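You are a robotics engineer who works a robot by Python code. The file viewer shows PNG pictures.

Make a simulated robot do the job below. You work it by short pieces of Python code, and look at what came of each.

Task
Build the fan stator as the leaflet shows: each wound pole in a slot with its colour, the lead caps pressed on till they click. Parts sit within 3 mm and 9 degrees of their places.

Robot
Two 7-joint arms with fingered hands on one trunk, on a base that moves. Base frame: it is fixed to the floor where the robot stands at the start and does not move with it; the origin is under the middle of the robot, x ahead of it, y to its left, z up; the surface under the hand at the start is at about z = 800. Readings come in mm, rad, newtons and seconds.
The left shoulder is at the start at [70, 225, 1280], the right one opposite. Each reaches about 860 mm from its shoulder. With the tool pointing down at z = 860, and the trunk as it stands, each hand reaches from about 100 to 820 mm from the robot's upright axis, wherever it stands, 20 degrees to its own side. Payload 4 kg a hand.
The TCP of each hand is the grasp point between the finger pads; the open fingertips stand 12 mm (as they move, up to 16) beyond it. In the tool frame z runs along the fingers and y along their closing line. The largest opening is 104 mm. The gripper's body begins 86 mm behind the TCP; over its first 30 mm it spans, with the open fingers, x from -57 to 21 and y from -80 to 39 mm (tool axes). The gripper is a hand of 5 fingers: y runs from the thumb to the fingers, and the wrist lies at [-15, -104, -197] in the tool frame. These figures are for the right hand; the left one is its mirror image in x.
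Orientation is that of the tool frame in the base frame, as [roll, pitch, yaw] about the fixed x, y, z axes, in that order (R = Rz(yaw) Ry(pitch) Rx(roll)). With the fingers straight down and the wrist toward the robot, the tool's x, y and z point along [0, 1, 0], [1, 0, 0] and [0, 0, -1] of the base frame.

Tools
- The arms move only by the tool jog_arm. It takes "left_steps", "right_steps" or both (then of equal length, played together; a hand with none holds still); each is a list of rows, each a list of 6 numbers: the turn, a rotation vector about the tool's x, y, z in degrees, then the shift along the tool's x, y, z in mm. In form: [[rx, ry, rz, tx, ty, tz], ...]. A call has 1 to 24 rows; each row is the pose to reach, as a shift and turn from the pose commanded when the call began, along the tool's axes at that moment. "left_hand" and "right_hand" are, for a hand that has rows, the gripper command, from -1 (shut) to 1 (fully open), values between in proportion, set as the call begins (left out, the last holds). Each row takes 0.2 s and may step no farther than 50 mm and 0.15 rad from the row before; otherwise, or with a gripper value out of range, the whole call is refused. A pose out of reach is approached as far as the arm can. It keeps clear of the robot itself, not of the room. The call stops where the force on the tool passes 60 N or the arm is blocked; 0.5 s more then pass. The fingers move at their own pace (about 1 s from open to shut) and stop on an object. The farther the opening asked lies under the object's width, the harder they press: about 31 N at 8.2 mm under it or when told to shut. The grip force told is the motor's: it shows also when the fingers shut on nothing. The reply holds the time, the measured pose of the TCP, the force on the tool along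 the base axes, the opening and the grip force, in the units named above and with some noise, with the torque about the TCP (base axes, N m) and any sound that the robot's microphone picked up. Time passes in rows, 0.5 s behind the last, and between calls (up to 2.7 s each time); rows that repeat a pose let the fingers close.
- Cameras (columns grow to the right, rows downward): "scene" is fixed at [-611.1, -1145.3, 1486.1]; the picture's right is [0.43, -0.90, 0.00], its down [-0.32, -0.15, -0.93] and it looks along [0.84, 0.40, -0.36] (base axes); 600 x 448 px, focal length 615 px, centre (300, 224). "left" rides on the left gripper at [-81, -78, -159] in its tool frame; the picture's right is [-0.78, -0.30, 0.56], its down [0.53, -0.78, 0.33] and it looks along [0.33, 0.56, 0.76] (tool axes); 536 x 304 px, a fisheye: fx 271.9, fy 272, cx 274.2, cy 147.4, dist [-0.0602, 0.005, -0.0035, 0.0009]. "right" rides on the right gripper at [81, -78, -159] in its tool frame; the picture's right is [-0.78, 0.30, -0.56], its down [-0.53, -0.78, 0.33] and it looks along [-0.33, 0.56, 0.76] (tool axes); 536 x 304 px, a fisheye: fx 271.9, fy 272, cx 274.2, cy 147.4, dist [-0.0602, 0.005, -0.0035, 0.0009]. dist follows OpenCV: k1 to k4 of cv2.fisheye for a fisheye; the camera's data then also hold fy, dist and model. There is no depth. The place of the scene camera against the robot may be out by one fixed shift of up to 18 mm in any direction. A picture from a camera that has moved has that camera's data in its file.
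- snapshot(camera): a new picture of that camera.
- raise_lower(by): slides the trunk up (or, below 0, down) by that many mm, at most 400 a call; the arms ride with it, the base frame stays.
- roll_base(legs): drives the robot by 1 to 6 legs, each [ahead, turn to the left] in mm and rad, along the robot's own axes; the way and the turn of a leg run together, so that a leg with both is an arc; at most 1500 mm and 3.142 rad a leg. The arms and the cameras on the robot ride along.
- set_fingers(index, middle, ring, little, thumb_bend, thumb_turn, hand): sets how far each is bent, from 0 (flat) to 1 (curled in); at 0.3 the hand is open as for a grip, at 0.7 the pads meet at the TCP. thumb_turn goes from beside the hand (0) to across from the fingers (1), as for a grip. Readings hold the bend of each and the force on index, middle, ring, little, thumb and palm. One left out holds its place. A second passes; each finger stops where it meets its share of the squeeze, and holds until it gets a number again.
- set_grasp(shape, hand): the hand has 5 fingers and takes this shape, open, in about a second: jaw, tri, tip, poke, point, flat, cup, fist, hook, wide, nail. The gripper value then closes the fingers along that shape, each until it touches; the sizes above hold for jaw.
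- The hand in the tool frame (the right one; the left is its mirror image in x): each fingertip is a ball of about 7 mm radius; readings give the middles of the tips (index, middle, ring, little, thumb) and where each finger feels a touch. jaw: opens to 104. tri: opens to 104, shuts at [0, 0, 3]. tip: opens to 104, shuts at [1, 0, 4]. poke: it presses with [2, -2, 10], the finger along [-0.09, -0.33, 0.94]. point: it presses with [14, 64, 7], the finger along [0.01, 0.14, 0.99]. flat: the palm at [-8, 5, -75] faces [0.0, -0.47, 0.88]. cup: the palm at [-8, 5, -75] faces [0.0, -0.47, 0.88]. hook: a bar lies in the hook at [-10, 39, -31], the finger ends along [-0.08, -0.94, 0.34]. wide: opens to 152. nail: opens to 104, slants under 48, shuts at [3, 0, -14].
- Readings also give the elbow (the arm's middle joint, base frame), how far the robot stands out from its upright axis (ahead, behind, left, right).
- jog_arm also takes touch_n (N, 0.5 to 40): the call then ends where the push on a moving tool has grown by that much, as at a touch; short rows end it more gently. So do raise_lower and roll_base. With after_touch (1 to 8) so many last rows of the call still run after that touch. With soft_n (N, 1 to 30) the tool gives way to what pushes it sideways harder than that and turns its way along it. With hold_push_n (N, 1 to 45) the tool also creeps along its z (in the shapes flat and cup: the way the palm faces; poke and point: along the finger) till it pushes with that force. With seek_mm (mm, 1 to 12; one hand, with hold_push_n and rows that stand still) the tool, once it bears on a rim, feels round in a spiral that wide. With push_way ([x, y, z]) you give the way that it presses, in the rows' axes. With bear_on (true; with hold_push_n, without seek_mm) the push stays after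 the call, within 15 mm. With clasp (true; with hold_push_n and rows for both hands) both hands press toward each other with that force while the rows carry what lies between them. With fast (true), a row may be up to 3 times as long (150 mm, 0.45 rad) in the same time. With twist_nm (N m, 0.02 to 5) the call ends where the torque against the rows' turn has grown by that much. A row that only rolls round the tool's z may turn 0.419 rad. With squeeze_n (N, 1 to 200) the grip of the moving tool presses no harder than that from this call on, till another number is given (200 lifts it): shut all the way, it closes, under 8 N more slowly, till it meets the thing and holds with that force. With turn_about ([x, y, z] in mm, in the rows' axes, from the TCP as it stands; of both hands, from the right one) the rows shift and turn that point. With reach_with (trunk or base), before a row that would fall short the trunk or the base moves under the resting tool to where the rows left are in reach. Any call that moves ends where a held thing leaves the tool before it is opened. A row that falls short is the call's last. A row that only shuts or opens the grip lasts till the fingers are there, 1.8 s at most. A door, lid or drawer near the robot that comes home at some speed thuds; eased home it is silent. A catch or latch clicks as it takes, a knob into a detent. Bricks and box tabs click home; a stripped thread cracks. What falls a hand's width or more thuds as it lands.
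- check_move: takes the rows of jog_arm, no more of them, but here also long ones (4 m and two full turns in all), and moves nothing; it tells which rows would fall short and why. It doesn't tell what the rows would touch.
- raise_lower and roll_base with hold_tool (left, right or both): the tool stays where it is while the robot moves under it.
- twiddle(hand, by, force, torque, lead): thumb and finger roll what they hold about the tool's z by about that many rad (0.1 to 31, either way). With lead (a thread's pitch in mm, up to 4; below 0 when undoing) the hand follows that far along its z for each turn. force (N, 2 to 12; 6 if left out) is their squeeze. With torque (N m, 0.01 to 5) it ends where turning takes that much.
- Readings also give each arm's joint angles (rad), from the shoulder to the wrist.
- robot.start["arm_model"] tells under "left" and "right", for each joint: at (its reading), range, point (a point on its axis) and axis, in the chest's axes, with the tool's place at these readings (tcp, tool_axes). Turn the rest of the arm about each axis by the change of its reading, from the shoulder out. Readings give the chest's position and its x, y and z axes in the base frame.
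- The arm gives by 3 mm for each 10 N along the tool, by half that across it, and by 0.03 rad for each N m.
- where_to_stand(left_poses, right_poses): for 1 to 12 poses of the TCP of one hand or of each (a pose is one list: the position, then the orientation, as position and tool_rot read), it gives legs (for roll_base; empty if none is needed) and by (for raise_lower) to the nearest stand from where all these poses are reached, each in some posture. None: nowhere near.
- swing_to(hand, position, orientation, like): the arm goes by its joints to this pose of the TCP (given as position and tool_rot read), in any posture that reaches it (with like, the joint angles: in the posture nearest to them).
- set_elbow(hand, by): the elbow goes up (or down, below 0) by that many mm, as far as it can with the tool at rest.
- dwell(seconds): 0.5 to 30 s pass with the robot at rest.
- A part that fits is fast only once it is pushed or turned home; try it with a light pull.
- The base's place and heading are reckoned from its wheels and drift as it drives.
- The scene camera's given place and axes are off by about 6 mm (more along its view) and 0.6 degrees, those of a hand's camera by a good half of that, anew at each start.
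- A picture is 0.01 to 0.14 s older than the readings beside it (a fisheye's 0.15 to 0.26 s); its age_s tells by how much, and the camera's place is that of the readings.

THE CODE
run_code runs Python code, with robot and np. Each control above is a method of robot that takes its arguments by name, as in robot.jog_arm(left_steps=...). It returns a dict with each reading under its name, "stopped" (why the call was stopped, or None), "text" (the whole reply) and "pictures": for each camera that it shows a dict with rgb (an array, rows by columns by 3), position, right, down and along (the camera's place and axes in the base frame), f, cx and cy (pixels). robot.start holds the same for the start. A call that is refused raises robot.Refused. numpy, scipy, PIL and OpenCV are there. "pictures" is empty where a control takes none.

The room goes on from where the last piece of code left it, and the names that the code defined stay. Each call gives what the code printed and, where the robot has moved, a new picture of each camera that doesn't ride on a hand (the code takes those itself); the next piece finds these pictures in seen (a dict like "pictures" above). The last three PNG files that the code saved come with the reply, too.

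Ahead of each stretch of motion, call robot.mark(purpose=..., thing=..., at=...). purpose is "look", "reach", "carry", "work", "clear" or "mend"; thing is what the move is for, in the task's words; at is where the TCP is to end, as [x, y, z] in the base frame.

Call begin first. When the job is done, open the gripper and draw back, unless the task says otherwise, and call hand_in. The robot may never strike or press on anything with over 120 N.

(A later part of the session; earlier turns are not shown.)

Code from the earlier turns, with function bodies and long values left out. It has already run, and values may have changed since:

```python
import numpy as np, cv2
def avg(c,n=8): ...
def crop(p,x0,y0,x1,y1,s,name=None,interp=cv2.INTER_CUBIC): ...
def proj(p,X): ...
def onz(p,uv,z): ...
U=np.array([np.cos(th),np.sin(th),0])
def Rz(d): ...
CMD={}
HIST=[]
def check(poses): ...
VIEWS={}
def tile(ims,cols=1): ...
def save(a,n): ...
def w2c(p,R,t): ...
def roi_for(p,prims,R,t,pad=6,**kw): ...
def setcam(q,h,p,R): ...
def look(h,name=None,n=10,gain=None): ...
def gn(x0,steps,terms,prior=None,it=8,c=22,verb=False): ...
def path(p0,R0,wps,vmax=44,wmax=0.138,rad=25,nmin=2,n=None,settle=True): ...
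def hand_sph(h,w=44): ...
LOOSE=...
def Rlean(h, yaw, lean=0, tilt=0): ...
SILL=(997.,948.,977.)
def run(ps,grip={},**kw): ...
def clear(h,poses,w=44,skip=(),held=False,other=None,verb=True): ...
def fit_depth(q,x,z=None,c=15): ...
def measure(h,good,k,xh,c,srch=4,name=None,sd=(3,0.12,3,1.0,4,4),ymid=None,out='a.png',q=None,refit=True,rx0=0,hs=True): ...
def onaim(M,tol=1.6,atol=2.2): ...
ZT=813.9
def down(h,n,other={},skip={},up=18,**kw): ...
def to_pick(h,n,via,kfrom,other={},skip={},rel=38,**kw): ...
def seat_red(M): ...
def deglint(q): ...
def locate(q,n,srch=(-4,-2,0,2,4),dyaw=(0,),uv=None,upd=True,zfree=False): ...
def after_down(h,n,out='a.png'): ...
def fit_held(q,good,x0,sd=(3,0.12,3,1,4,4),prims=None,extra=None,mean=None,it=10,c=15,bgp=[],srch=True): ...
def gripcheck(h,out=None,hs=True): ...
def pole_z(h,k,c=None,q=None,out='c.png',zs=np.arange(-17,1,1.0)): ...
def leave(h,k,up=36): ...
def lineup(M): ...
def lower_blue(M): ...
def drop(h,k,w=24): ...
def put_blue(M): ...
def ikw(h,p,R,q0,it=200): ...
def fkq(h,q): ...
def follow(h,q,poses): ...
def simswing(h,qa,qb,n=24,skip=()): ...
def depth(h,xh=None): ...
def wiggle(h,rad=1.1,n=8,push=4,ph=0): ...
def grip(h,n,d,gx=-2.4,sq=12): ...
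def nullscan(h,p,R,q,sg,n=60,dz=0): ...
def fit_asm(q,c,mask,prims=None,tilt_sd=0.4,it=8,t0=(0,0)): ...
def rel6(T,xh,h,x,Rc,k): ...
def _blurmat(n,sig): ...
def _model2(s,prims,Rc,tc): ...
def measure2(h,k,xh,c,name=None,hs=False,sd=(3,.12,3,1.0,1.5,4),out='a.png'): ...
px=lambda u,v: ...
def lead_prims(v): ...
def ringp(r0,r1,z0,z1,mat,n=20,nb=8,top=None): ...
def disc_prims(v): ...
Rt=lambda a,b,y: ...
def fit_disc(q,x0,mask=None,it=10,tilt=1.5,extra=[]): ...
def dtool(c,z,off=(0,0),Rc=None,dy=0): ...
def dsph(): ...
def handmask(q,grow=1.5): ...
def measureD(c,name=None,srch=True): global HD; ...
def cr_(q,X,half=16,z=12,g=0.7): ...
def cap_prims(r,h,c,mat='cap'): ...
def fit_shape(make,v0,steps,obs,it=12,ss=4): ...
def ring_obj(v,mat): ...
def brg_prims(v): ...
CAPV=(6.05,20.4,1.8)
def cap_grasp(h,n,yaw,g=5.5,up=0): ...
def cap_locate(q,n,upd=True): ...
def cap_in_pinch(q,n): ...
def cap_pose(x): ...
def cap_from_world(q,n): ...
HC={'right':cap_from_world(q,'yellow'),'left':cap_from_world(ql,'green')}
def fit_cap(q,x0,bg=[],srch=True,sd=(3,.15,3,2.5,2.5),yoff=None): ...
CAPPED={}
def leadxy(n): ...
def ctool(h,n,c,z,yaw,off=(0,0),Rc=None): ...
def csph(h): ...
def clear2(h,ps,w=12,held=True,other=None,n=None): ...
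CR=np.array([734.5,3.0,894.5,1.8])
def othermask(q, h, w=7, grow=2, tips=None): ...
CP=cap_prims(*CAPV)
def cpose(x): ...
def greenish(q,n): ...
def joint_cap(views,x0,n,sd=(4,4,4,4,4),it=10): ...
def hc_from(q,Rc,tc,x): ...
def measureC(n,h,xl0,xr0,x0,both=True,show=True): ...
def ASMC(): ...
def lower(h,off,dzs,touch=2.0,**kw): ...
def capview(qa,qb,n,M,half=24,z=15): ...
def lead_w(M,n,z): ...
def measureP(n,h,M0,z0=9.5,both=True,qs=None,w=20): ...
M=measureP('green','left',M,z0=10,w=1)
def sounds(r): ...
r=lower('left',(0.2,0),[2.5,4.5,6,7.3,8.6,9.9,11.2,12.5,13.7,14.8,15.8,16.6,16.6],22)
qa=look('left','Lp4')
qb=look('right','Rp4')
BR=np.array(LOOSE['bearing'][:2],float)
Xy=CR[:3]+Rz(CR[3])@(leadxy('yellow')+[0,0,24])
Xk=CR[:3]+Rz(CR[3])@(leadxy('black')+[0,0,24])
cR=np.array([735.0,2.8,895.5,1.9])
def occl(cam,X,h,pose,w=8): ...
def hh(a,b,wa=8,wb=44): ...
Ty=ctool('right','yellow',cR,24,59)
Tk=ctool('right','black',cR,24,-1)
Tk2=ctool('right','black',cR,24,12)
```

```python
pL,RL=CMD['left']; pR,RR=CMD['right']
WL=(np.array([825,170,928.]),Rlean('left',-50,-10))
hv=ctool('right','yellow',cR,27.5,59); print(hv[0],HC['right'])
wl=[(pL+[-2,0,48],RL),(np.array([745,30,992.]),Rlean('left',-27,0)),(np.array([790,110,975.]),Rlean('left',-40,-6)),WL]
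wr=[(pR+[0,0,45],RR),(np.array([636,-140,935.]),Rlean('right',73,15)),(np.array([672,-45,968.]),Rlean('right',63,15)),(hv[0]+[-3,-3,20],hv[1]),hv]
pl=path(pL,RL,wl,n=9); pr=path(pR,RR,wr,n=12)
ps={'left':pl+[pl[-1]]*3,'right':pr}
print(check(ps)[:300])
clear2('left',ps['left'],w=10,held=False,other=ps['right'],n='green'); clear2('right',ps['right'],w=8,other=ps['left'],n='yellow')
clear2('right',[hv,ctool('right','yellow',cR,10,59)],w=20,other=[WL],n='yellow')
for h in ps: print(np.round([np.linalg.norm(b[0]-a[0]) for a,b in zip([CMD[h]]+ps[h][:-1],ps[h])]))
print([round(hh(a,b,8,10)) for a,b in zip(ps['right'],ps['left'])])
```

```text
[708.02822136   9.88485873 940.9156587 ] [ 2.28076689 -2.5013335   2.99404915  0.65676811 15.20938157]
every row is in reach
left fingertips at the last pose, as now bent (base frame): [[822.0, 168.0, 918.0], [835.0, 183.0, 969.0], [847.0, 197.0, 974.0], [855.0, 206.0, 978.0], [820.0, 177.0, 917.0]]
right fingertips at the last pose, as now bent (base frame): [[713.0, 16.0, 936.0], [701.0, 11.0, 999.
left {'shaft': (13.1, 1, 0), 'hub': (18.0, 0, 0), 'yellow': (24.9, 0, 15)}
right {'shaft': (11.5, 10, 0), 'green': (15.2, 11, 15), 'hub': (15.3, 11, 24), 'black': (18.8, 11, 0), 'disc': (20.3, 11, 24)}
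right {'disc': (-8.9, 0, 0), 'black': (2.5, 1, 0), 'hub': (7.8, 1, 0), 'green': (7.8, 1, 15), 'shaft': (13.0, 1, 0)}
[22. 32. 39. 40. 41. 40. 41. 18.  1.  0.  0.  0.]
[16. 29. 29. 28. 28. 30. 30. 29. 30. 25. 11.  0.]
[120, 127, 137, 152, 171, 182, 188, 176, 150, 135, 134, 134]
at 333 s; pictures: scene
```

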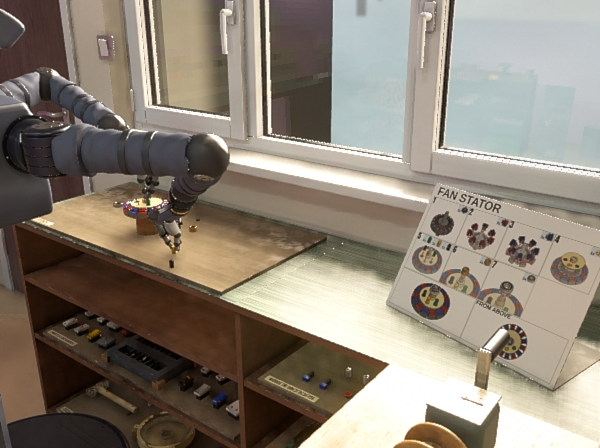

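```python
robot.mark(purpose='carry',thing='yellow lead cap',at=ctool('right','yellow',cR,10,59)[0].round(0).tolist())
r=run(ps)
q=look('right','RhY'); q2=look('left','LhY'); print(r['right_fingertips'],r['right_finger forces'],r['right_touch'])
save(tile([crop(q,0,0,536,304,1.7),crop(q2,0,0,536,304,1.7)],2),'a.png')
save(tile([cr_(q,Xy,36,12),cr_(q2,Xy,36,12)],2),'b.png')
```

```text
L at [823.6 171.  917.8] d [ -1.4   1.  -10.2] dR [ 0.07  0.4  -0.16] F [0.2, -1.3, 0.1] w 0.1 g 25.5
R at [708.2  12.4 940. ] d [ 0.1  2.5 -0.9] dR [ 0.11 -0.08  0.12] F [-0.2, -0.3, -0.4] w 8.3 g 14.3
  t 335.8 stop None chest z 1170.9 
[[0.6, 7.8, 3.7], [-8.8, -2.7, -58.4], [-24.4, -4.5, -65.6], [-36.6, -6.6, -71.1], [-0.1, -12.3, 1.7]] [12.3, 0.1, 0.1, 0.1, 12.4, 0.0] [[1.7, 3.9, 2.7], None, None, None, [1.1, -7.0, 2.3]]
at 337 s; pictures: scene, a.png, b.png
```

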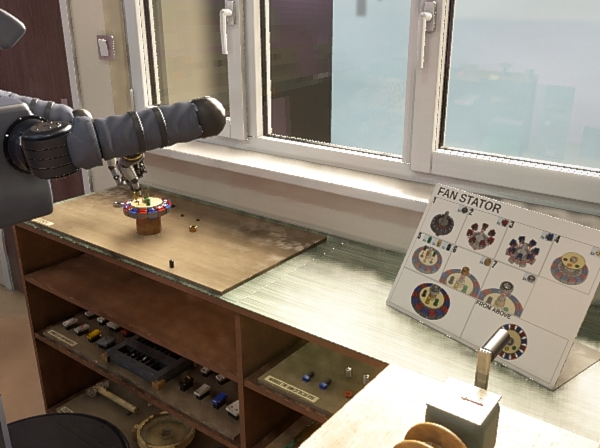

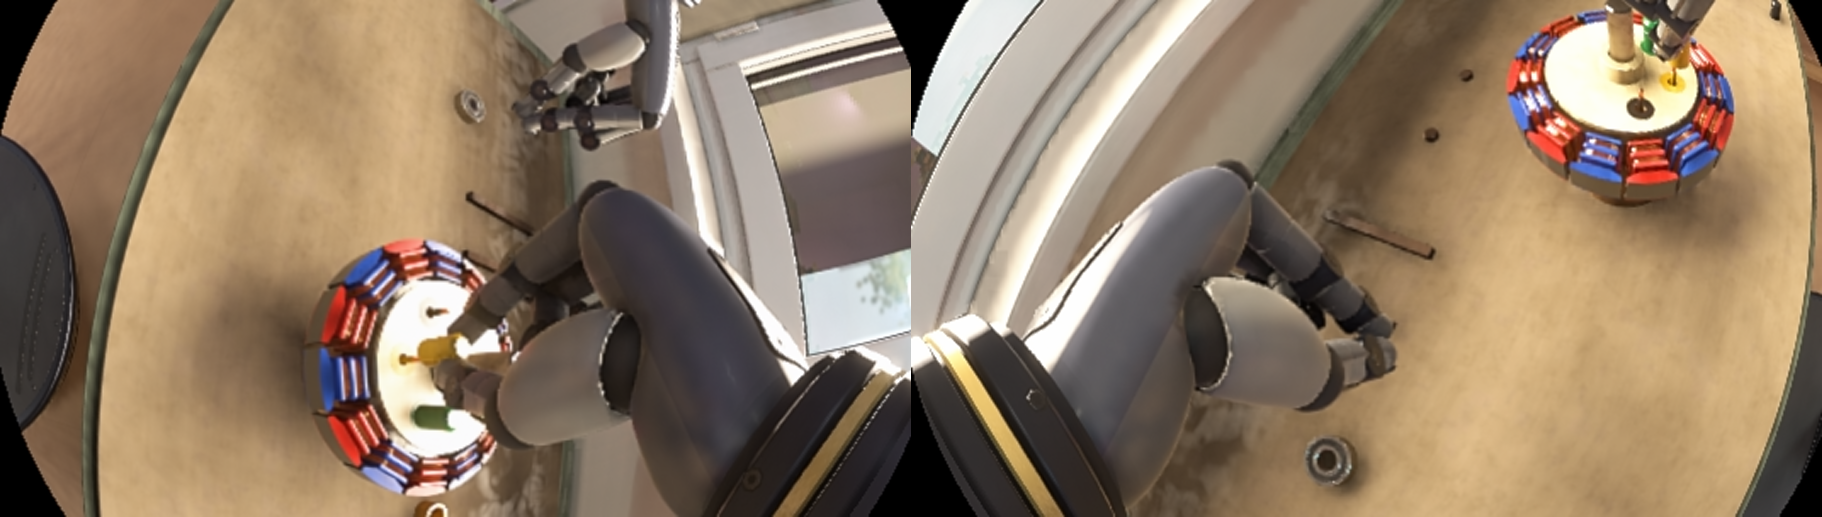

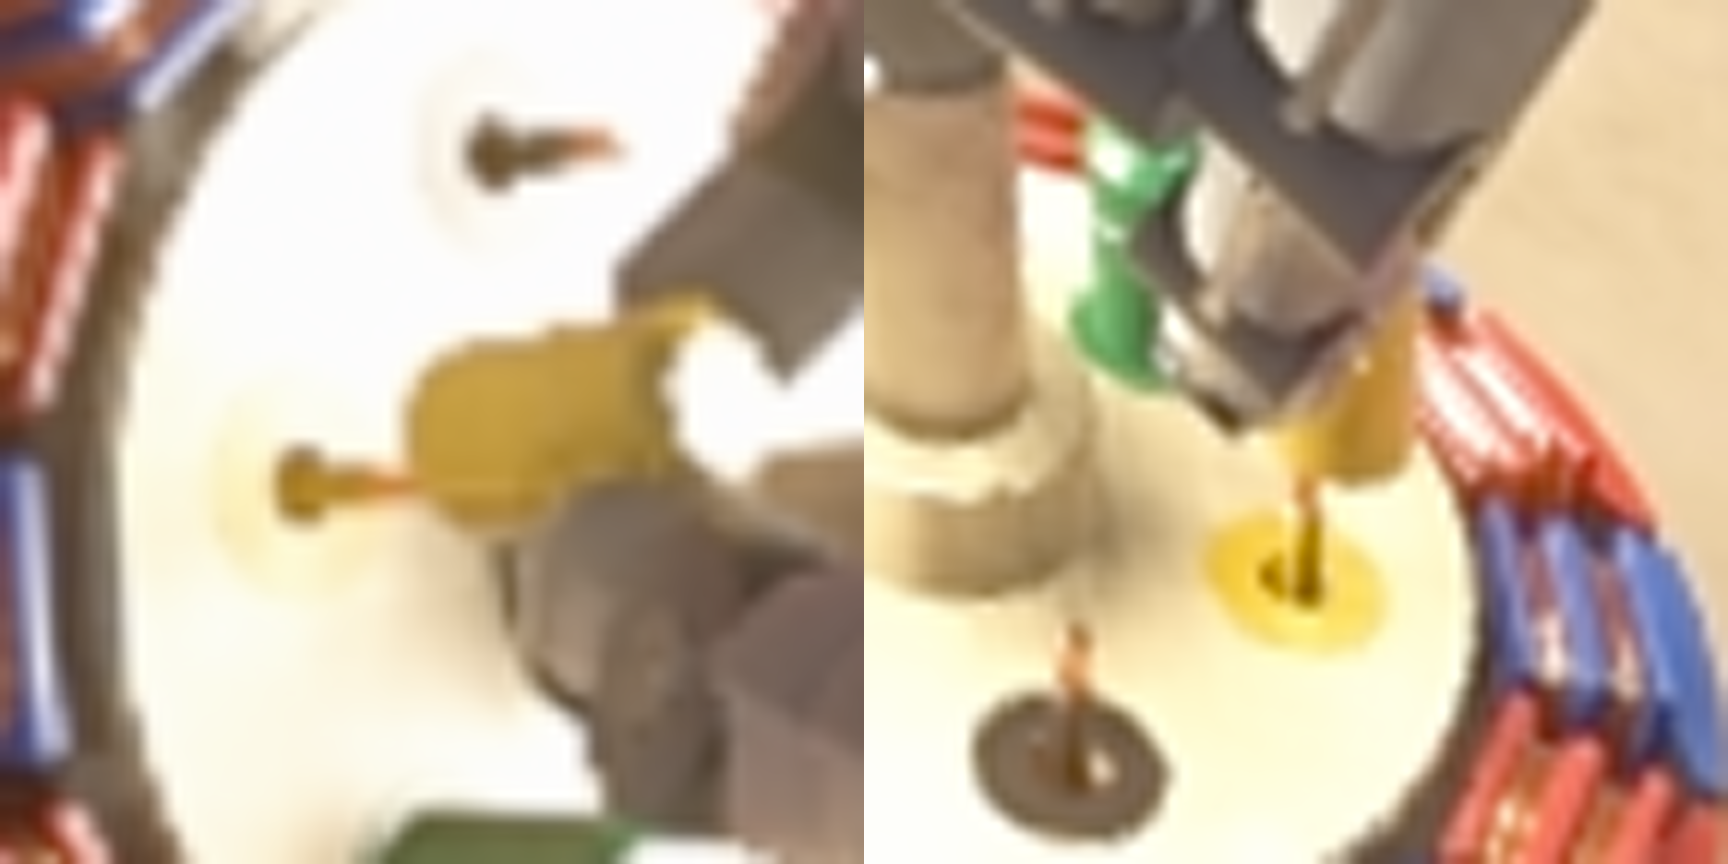

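```python
M=measureC('yellow','right',cR,cR,None)
```

```text
own core [734.23   1.7  896.8    3.14   1.73  -0.42] 1.6 cap by stored grip [ 1.34  3.26 26.01] [-1.6  0.4]
other core [734.38   3.53 894.44   1.82   0.17   0.01] 1.35
cap bottom from lead [ 3.29  0.15 23.18] tilt [-9.82 -8.78] sd [0.1  0.06 0.11 0.25 0.34] fit 2.28
in hand [ 2.85 -3.54  6.18  2.26  2.98]
at 342 s; pictures: a.png, b.png
```

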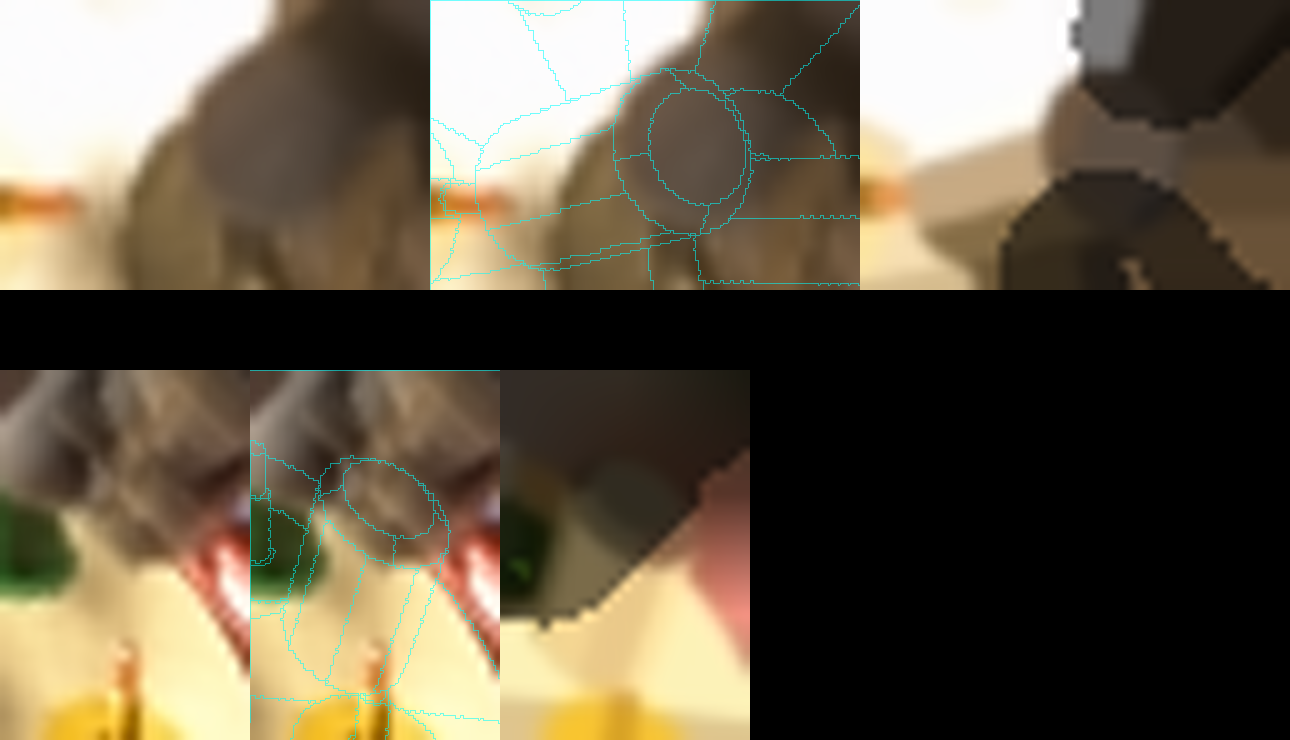

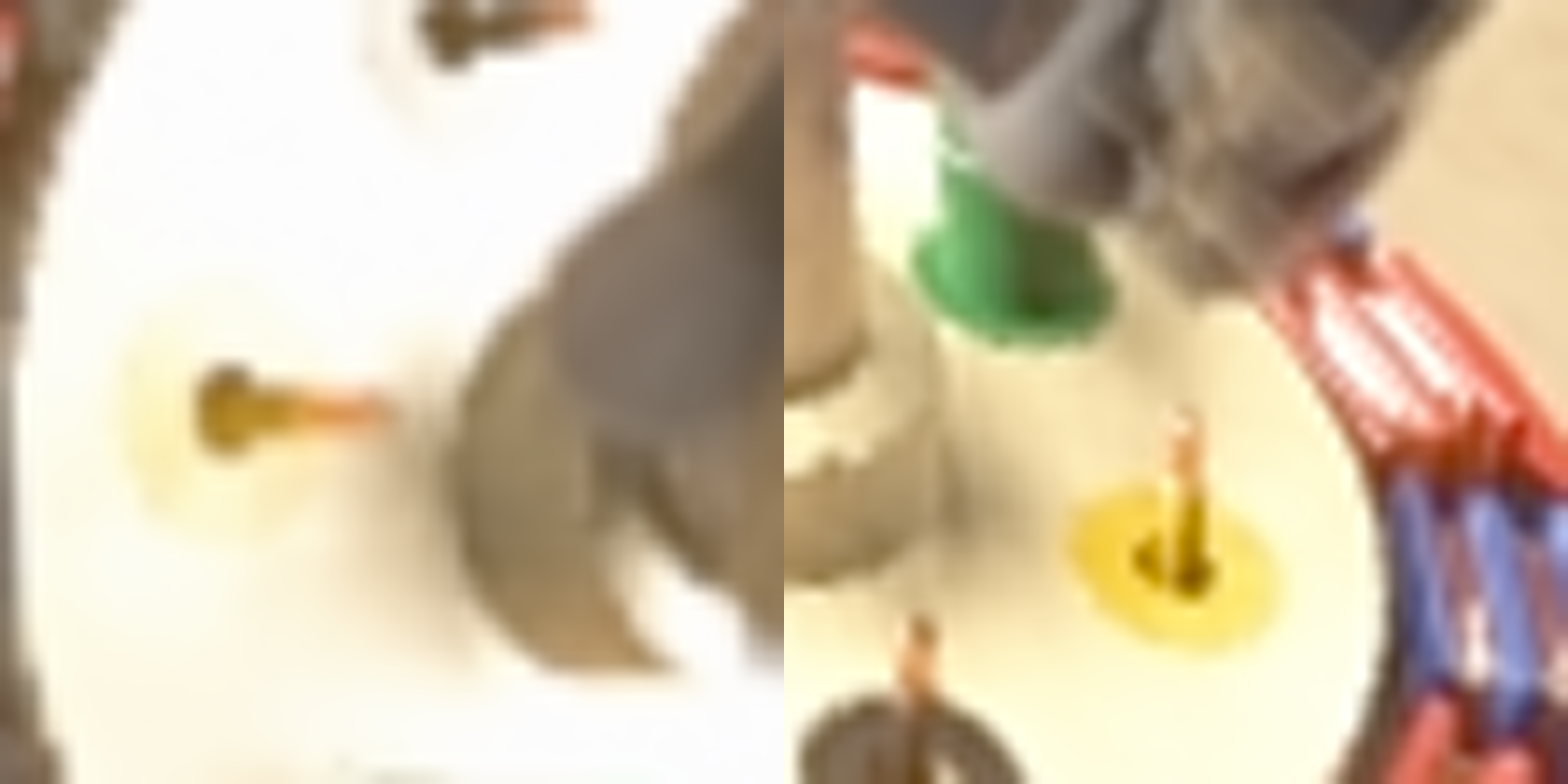

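```python
q=look('right','Rlost'); q2=look('left','Llost'); s=avg('scene',6)
r=robot.snapshot(camera='right'); print(r['text'][:600])
save(crop(q,0,0,536,304,3),'a.png'); save(crop(q2,0,0,536,304,3),'b.png'); save(crop(s,0,140,400,448,4),'c.png')
```

```text
taken
at 346 s; pictures: a.png, b.png, c.png
```

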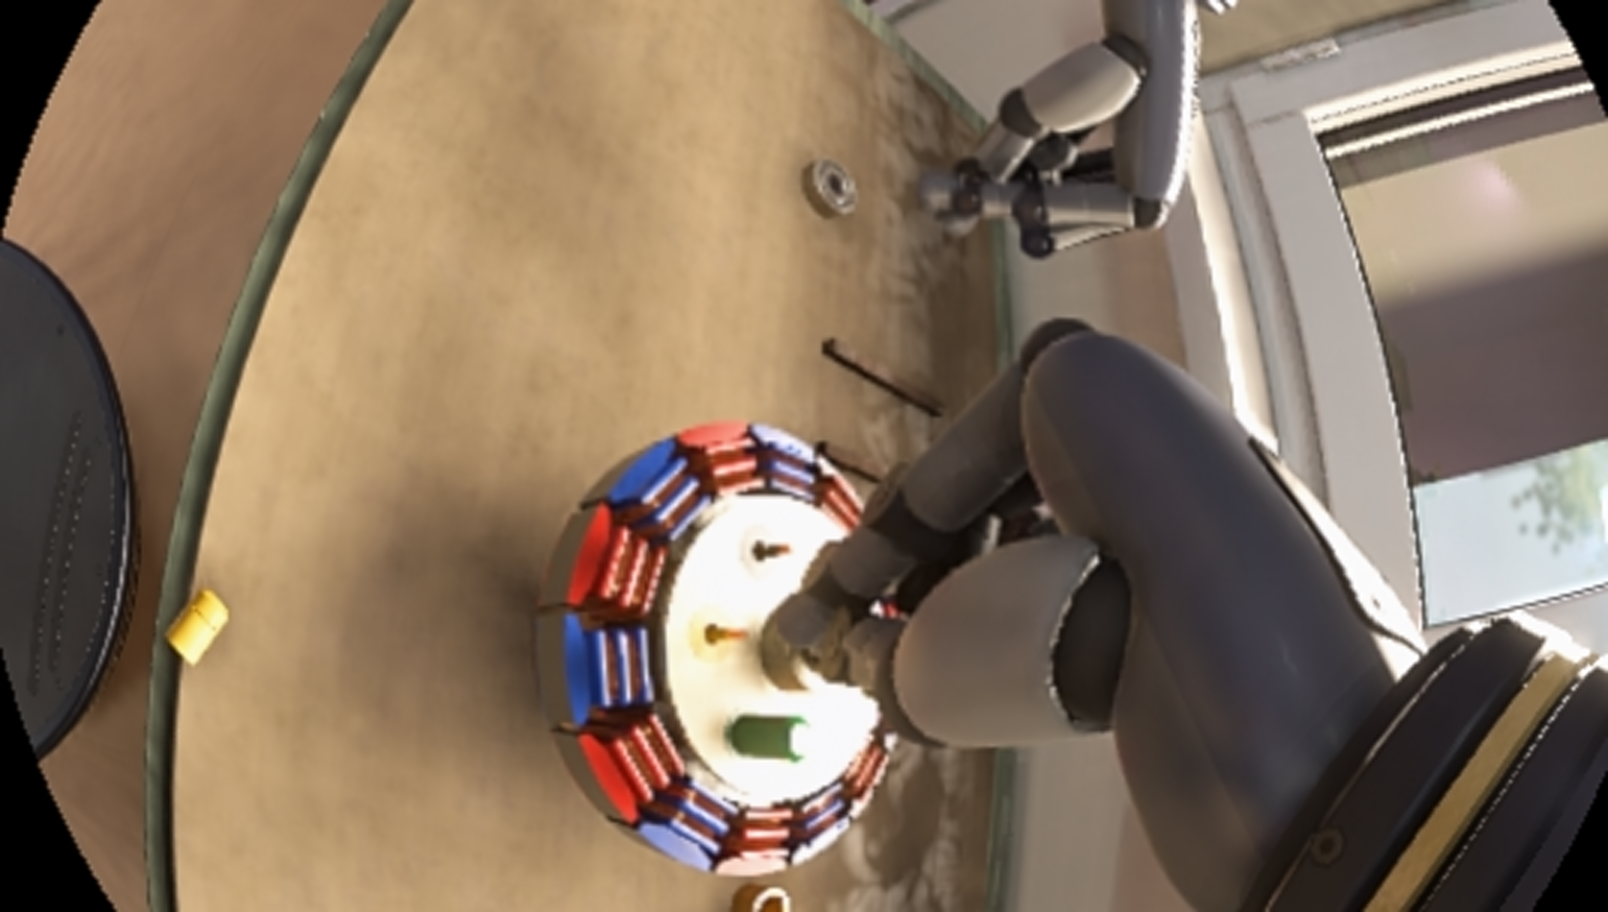

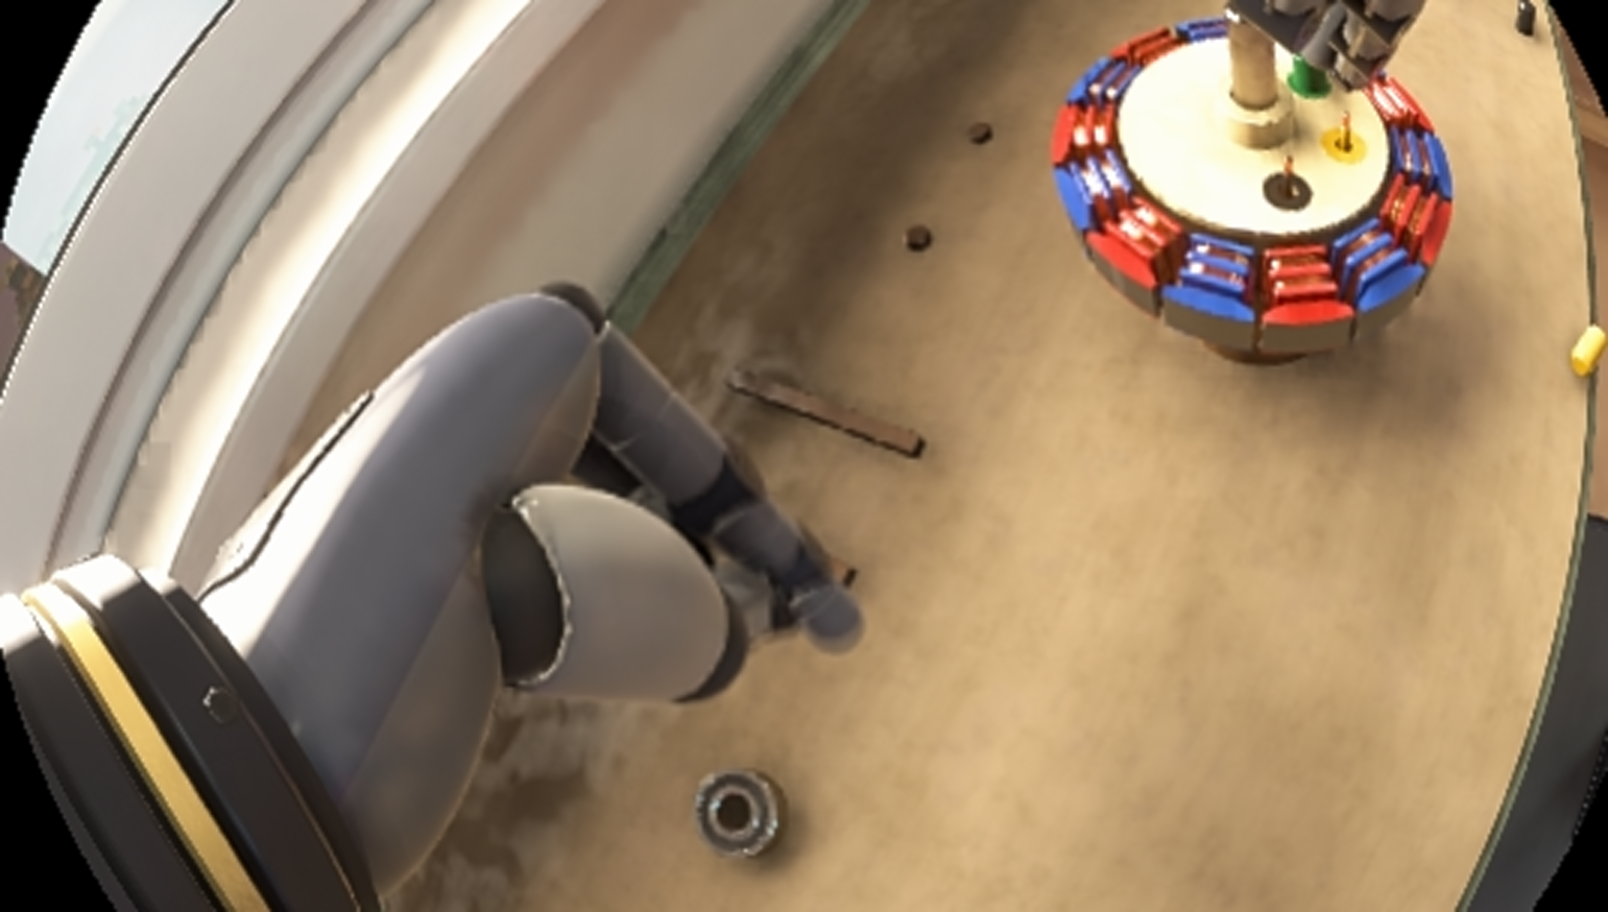

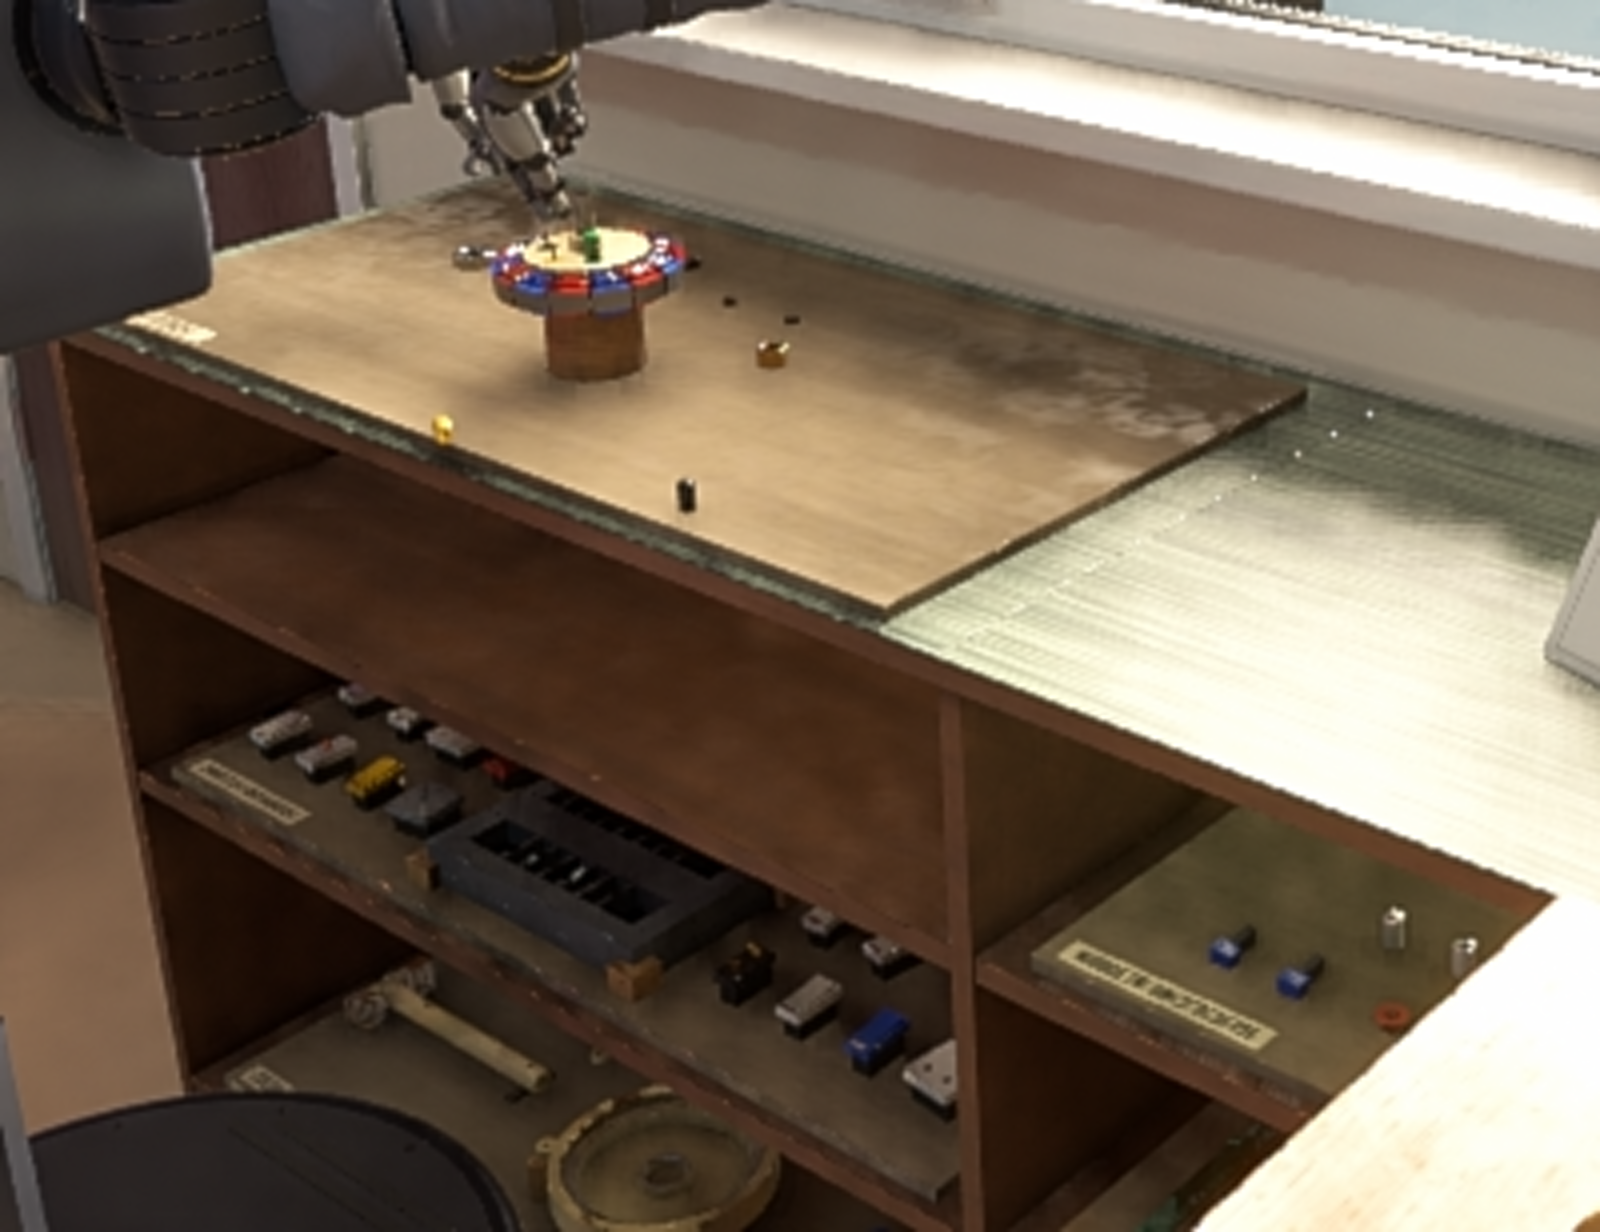

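```python
qn=avg('right',1)
ims=[crop(VIEWS[k],45,185,90,235,8) for k in('Rcyellow','Rlost')]+[crop(qn,45,185,90,235,8)]+[crop(VIEWS[k],500,95,536,140,8) for k in('Lcyellow','Llost')]+[crop(s,95,232,125,262,12)]
save(tile(ims,3),'a.png')
print(onz(VIEWS['Rlost'],(66,209),ZT+6),onz(VIEWS['Llost'],(529.5,117),ZT+6))
```

```text
[576.0414718    4.98238041 819.9       ] [575.56165644   9.92569779 819.9       ]
at 348 s; pictures: a.png
```

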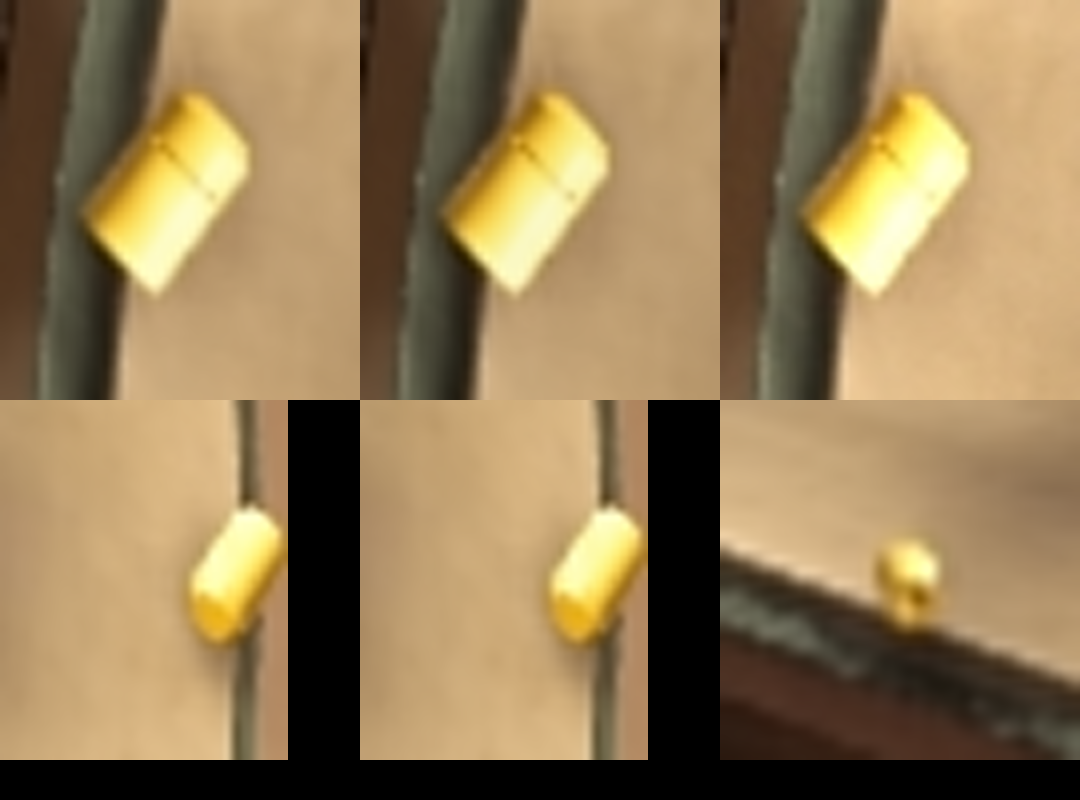

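```python
for hh_ in HIST:
    rr=hh_[-1]; h=hh_[0]
    if rr.get(h+'_shape')=='tri': print(h,rr['time'],rr[h+'_width'],rr[h+'_grip_force'],rr[h+'_fingertips'],rr[h+'_finger forces'],rr.get(h+'_touch'))
def lying(x): 
    a=np.array([np.cos(np.radians(x[2])),np.sin(np.radians(x[2])),0]); R=np.c_[[0,0,1.],np.cross(a,[0,0,1.]),a]; R[:,1]=np.cross(R[:,2],R[:,0]); return R,np.array([x[0],x[1],ZT+CAPV[0]])-a*CAPV[1]/2
def fit_lying(q,x0,mask=None):
    roi=roi_for(q,CP,*lying(x0),pad=6,mask=np.ones(q['rgb'].shape[:2],np.uint8) if mask is None else mask,ss=4,bg=5)
    x,f,C=gn(x0,[.3,.3,1.5],[(roi,lambda x:(CP,*w2c(q,*lying(x))),range(3))],c=25,it=12); print(x.round(2),round(f/roi.m.sum(),2)); return x,roi
ya,ra=fit_lying(VIEWS['Rlost'],np.array([576,5,55.])); yb,rb=fit_lying(VIEWS['Llost'],np.array([575.5,10,55.]))
save(tile([ra.view(10),rb.view(10)]),'a.png')
# board edge in the right picture
qq=VIEWS['Rlost']; a=qq['rgb']; E=[]
for v in list(range(100,190,6))+list(range(228,300,6)):
    row=a[v,40:125,0]-a[v,40:125,2]; g=np.convolve(a[v,40:125,0],[1,0,-1],'same'); g[:2]=0; g[-2:]=0; i=g.argmax(); d=.5*(g[i-1]-g[i+1])/(g[i-1]-2*g[i]+g[i+1]); E.append(onz(qq,(40+i+d,v),ZT)[:2])
E=np.array(E); c=np.polyfit(E[:,1],E[:,0],1); print(c,(E[:,0]-np.polyval(c,E[:,1])).round(1)); print('cap centre inside the edge',(ya[0]-np.polyval(c,ya[1]))/np.hypot(1,c[0]))
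```

```text
right 293.9 45.3 0.0 [[8.7, 28.2, 4.5], [-9.3, 30.0, 3.9], [-25.1, -6.2, -55.5], [-35.5, -7.4, -62.4], [0.4, -30.3, 3.0]] [0.1, 0.0, 0.0, 0.1, 0.0, 0.0] None
right 296.2 46.2 0.1 [[9.4, 30.6, 3.7], [-9.3, 30.0, 3.9], [-25.1, -6.2, -55.5], [-36.3, -8.5, -61.1], [-0.4, -30.7, 3.3]] [0.1, 0.0, 0.0, 0.0, 0.1, 0.0] None
right 296.9 46.2 0.0 [[9.4, 30.6, 3.7], [-9.3, 30.0, 3.9], [-25.1, -6.2, -55.5], [-36.3, -8.5, -61.1], [-0.4, -30.7, 3.3]] [0.0, 0.0, 0.0, 0.0, 0.0, 0.0] None
right 298.8 18.4 14.0 [[8.8, 14.5, 3.7], [-9.3, 14.4, 4.6], [-24.7, -7.0, -60.8], [-36.2, -7.6, -67.3], [0.7, -17.8, 2.9]] [6.6, 6.0, 0.0, 0.1, 12.9, 0.0] [[7.5, 10.7, 4.3], [-6.7, 10.8, 3.7], None, None, [1.5, -13.9, 3.2]]
right 302.1 18.1 13.7 [[8.4, 15.4, 4.3], [-8.6, 13.4, 4.1], [-25.5, -5.1, -66.5], [-36.7, -5.9, -71.7], [0.7, -17.8, 2.9]] [8.1, 7.0, 0.0, 0.1, 13.5, 0.1] [[6.1, 11.0, 4.2], [-7.5, 10.6, 3.9], None, None, [1.0, -12.6, 3.5]]
right 302.9 18.1 14.3 [[8.4, 15.4, 4.3], [-8.6, 13.4, 4.1], [-25.5, -5.1, -66.5], [-36.7, -5.9, -71.7], [0.7, -17.8, 2.9]] [8.1, 7.1, 0.1, 0.1, 13.4, 0.0] [[5.9, 10.7, 4.4], [-6.3, 10.2, 4.2], None, None, [0.0, -12.9, 3.1]]
right 307.3 18.1 13.6 [[9.5, 14.2, 3.5], [-9.1, 13.9, 3.1], [-25.5, -5.1, -66.5], [-36.7, -5.9, -71.7], [0.7, -17.8, 2.9]] [8.0, 8.2, 0.0, 0.0, 13.6, 0.0] [[6.8, 10.4, 2.6], [-6.3, 11.1, 2.7], None, None, [0.4, -13.2, 3.2]]
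right 308.7 18.0 13.8 [[9.5, 14.2, 3.5], [-9.6, 13.1, 3.8], [-25.5, -5.1, -66.5], [-36.7, -5.9, -71.7], [0.9, -19.3, 3.2]] [8.4, 7.8, 0.0, 0.0, 13.5, 0.0] [[7.1, 10.3, 3.6], [-5.6, 10.7, 3.8], None, None, [0.6, -14.0, 3.6]]
right 310.2 35.1 0.0 [[8.5, 24.6, 4.4], [-8.7, 25.7, 4.9], [-25.0, -7.6, -57.0], [-37.3, -8.0, -63.1], [-0.3, -25.7, 3.1]] [0.0, 0.0, 0.0, 0.1, 0.1, 0.0] None
right 312.9 35.4 0.1 [[7.9, 23.1, 3.8], [-8.7, 25.7, 4.9], [-25.5, -6.7, -56.1], [-35.8, -8.7, -62.7], [-0.3, -25.7, 3.1]] [0.0, 0.0, 0.1, 0.0, 0.1, 0.0] None
[575.78   4.97  48.58] 1.54
[576.58  10.12  48.68] 1.16
[  0.19685455 570.4638047 ] [-0.2  0.   0.1 -0.  -0.1 -0.1  0.1  0.  -0.   0.1 -0.1  0.   0.   0.   0.1  0.   0.1 -0.1  0.1  0.  -0.1 -0.2 -0.1 -0.1 -0.1  0.1  0.1]
cap centre inside the edge 4.259183208864015
at 348 s; pictures: a.png
```

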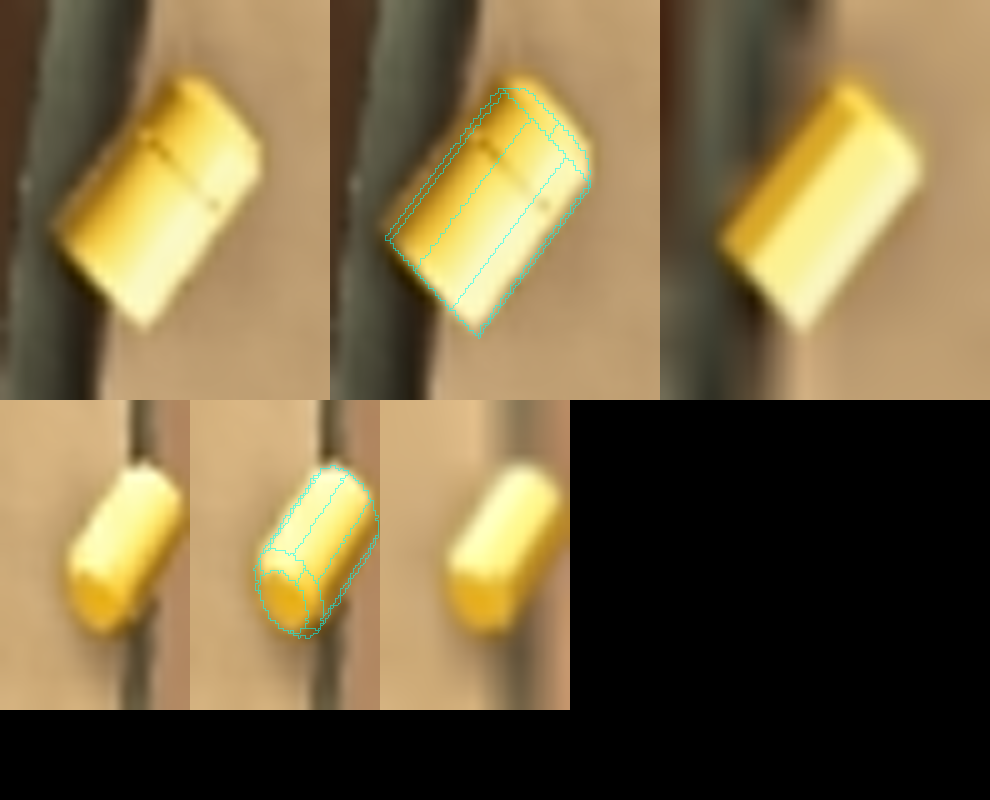

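```python
seen_t=set()
for hh_ in HIST:
    rr=hh_[-1]
    if rr['time']>316 and rr['time'] not in seen_t:
        seen_t.add(rr['time']); print(rr['time'],rr['right_width'],rr['right_grip_force'],rr['right_fingertips'][0],rr['right_fingertips'][4],rr['right_finger forces'][::4],rr.get('right_touch') and rr['right_touch'][::4],rr['right_contact_force'])
ks=['RgY2','RhG','Rp2','Rp4','RhY','Rcyellow']
save(tile([crop(dict(rgb=255*(np.clip(VIEWS[k]['rgb'],0,255)/255)**.7),236,182,284,230,11) for k in ks],3),'a.png')
print([k for k in robot.start.keys()])
```

```text
316.2 14.3 0.0 [1.0, 12.6, 4.2] [-0.2, -15.3, 2.6] [0.0, 0.1] None [-0.1, 0.4, -0.2]
316.9 7.8 13.4 [1.4, 8.2, 3.9] [0.3, -12.0, 2.8] [10.5, 10.4] [[3.1, 4.2, 2.5], [1.8, -7.1, 2.8]] [0.8, 0.6, -0.3]
319.2 6.8 14.0 [1.2, 9.1, 4.5] [-0.1, -11.7, 2.0] [12.5, 13.0] [[1.5, 4.9, 3.3], [1.3, -6.0, 2.0]] [0.4, -0.5, 0.2]
320.2 6.8 13.8 [1.2, 9.1, 4.5] [-0.1, -11.7, 2.0] [12.5, 12.9] [[1.6, 5.1, 2.9], [2.4, -5.7, 1.9]] [0.7, -0.8, -0.3]
323.4 6.8 13.8 [1.2, 9.1, 4.5] [-0.7, -11.9, 3.4] [11.9, 12.2] [[2.4, 5.3, 3.3], [1.4, -6.6, 3.2]] [0.2, 0.8, -0.1]
325.2 6.8 14.2 [1.2, 9.1, 4.5] [-0.7, -11.9, 3.4] [11.9, 12.2] [[2.3, 5.2, 2.7], [1.5, -7.0, 2.3]] [0.4, -0.1, -0.6]
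327.3 6.8 14.5 [1.2, 9.1, 4.5] [-0.7, -11.9, 3.4] [12.0, 12.3] [[1.8, 5.6, 2.3], [2.0, -6.7, 2.6]] [0.6, -0.4, -0.3]
328.7 6.8 14.3 [1.2, 9.1, 4.5] [-0.7, -11.9, 3.4] [11.9, 12.3] [[2.0, 4.8, 2.7], [2.0, -6.9, 2.8]] [-0.3, -0.5, -0.7]
330.2 6.8 13.9 [1.2, 9.1, 4.5] [-0.7, -11.9, 3.4] [11.9, 12.2] [[2.4, 4.8, 2.9], [2.1, -7.2, 2.8]] [-0.9, 0.5, 0.5]
333.0 8.3 14.2 [0.6, 7.8, 3.7] [-0.1, -12.3, 1.7] [12.4, 12.6] [[1.4, 4.6, 3.0], [1.3, -6.7, 1.6]] [-0.2, -0.1, -0.9]
335.8 8.3 14.3 [0.6, 7.8, 3.7] [-0.1, -12.3, 1.7] [12.3, 12.4] [[1.7, 3.9, 2.7], [1.1, -7.0, 2.3]] [-0.2, -0.3, -0.4]
['stopped', 'text', 'time', 'left_position', 'left_tool_rot', 'left_contact_force', 'left_ft_torque', 'left_width', 'left_grip_force', 'left_shape', 'left_bend', 'left_finger forces', 'left_fingertips', 'left_joint angles', 'left_elbow', 'right_position', 'right_tool_rot', 'right_contact_force', 'right_ft_torque', 'right_width', 'right_grip_force', 'right_shape', 'right_bend', 'right_finger forces', 'right_fingertips', 'right_joint angles', 'right_elbow', 'trunk travel left (down, up)', 'robot x, y, heading', 'stands out', 'chest position', 'chest axes', 'pictures', 'arm_model']
at 348 s; pictures: a.png
```

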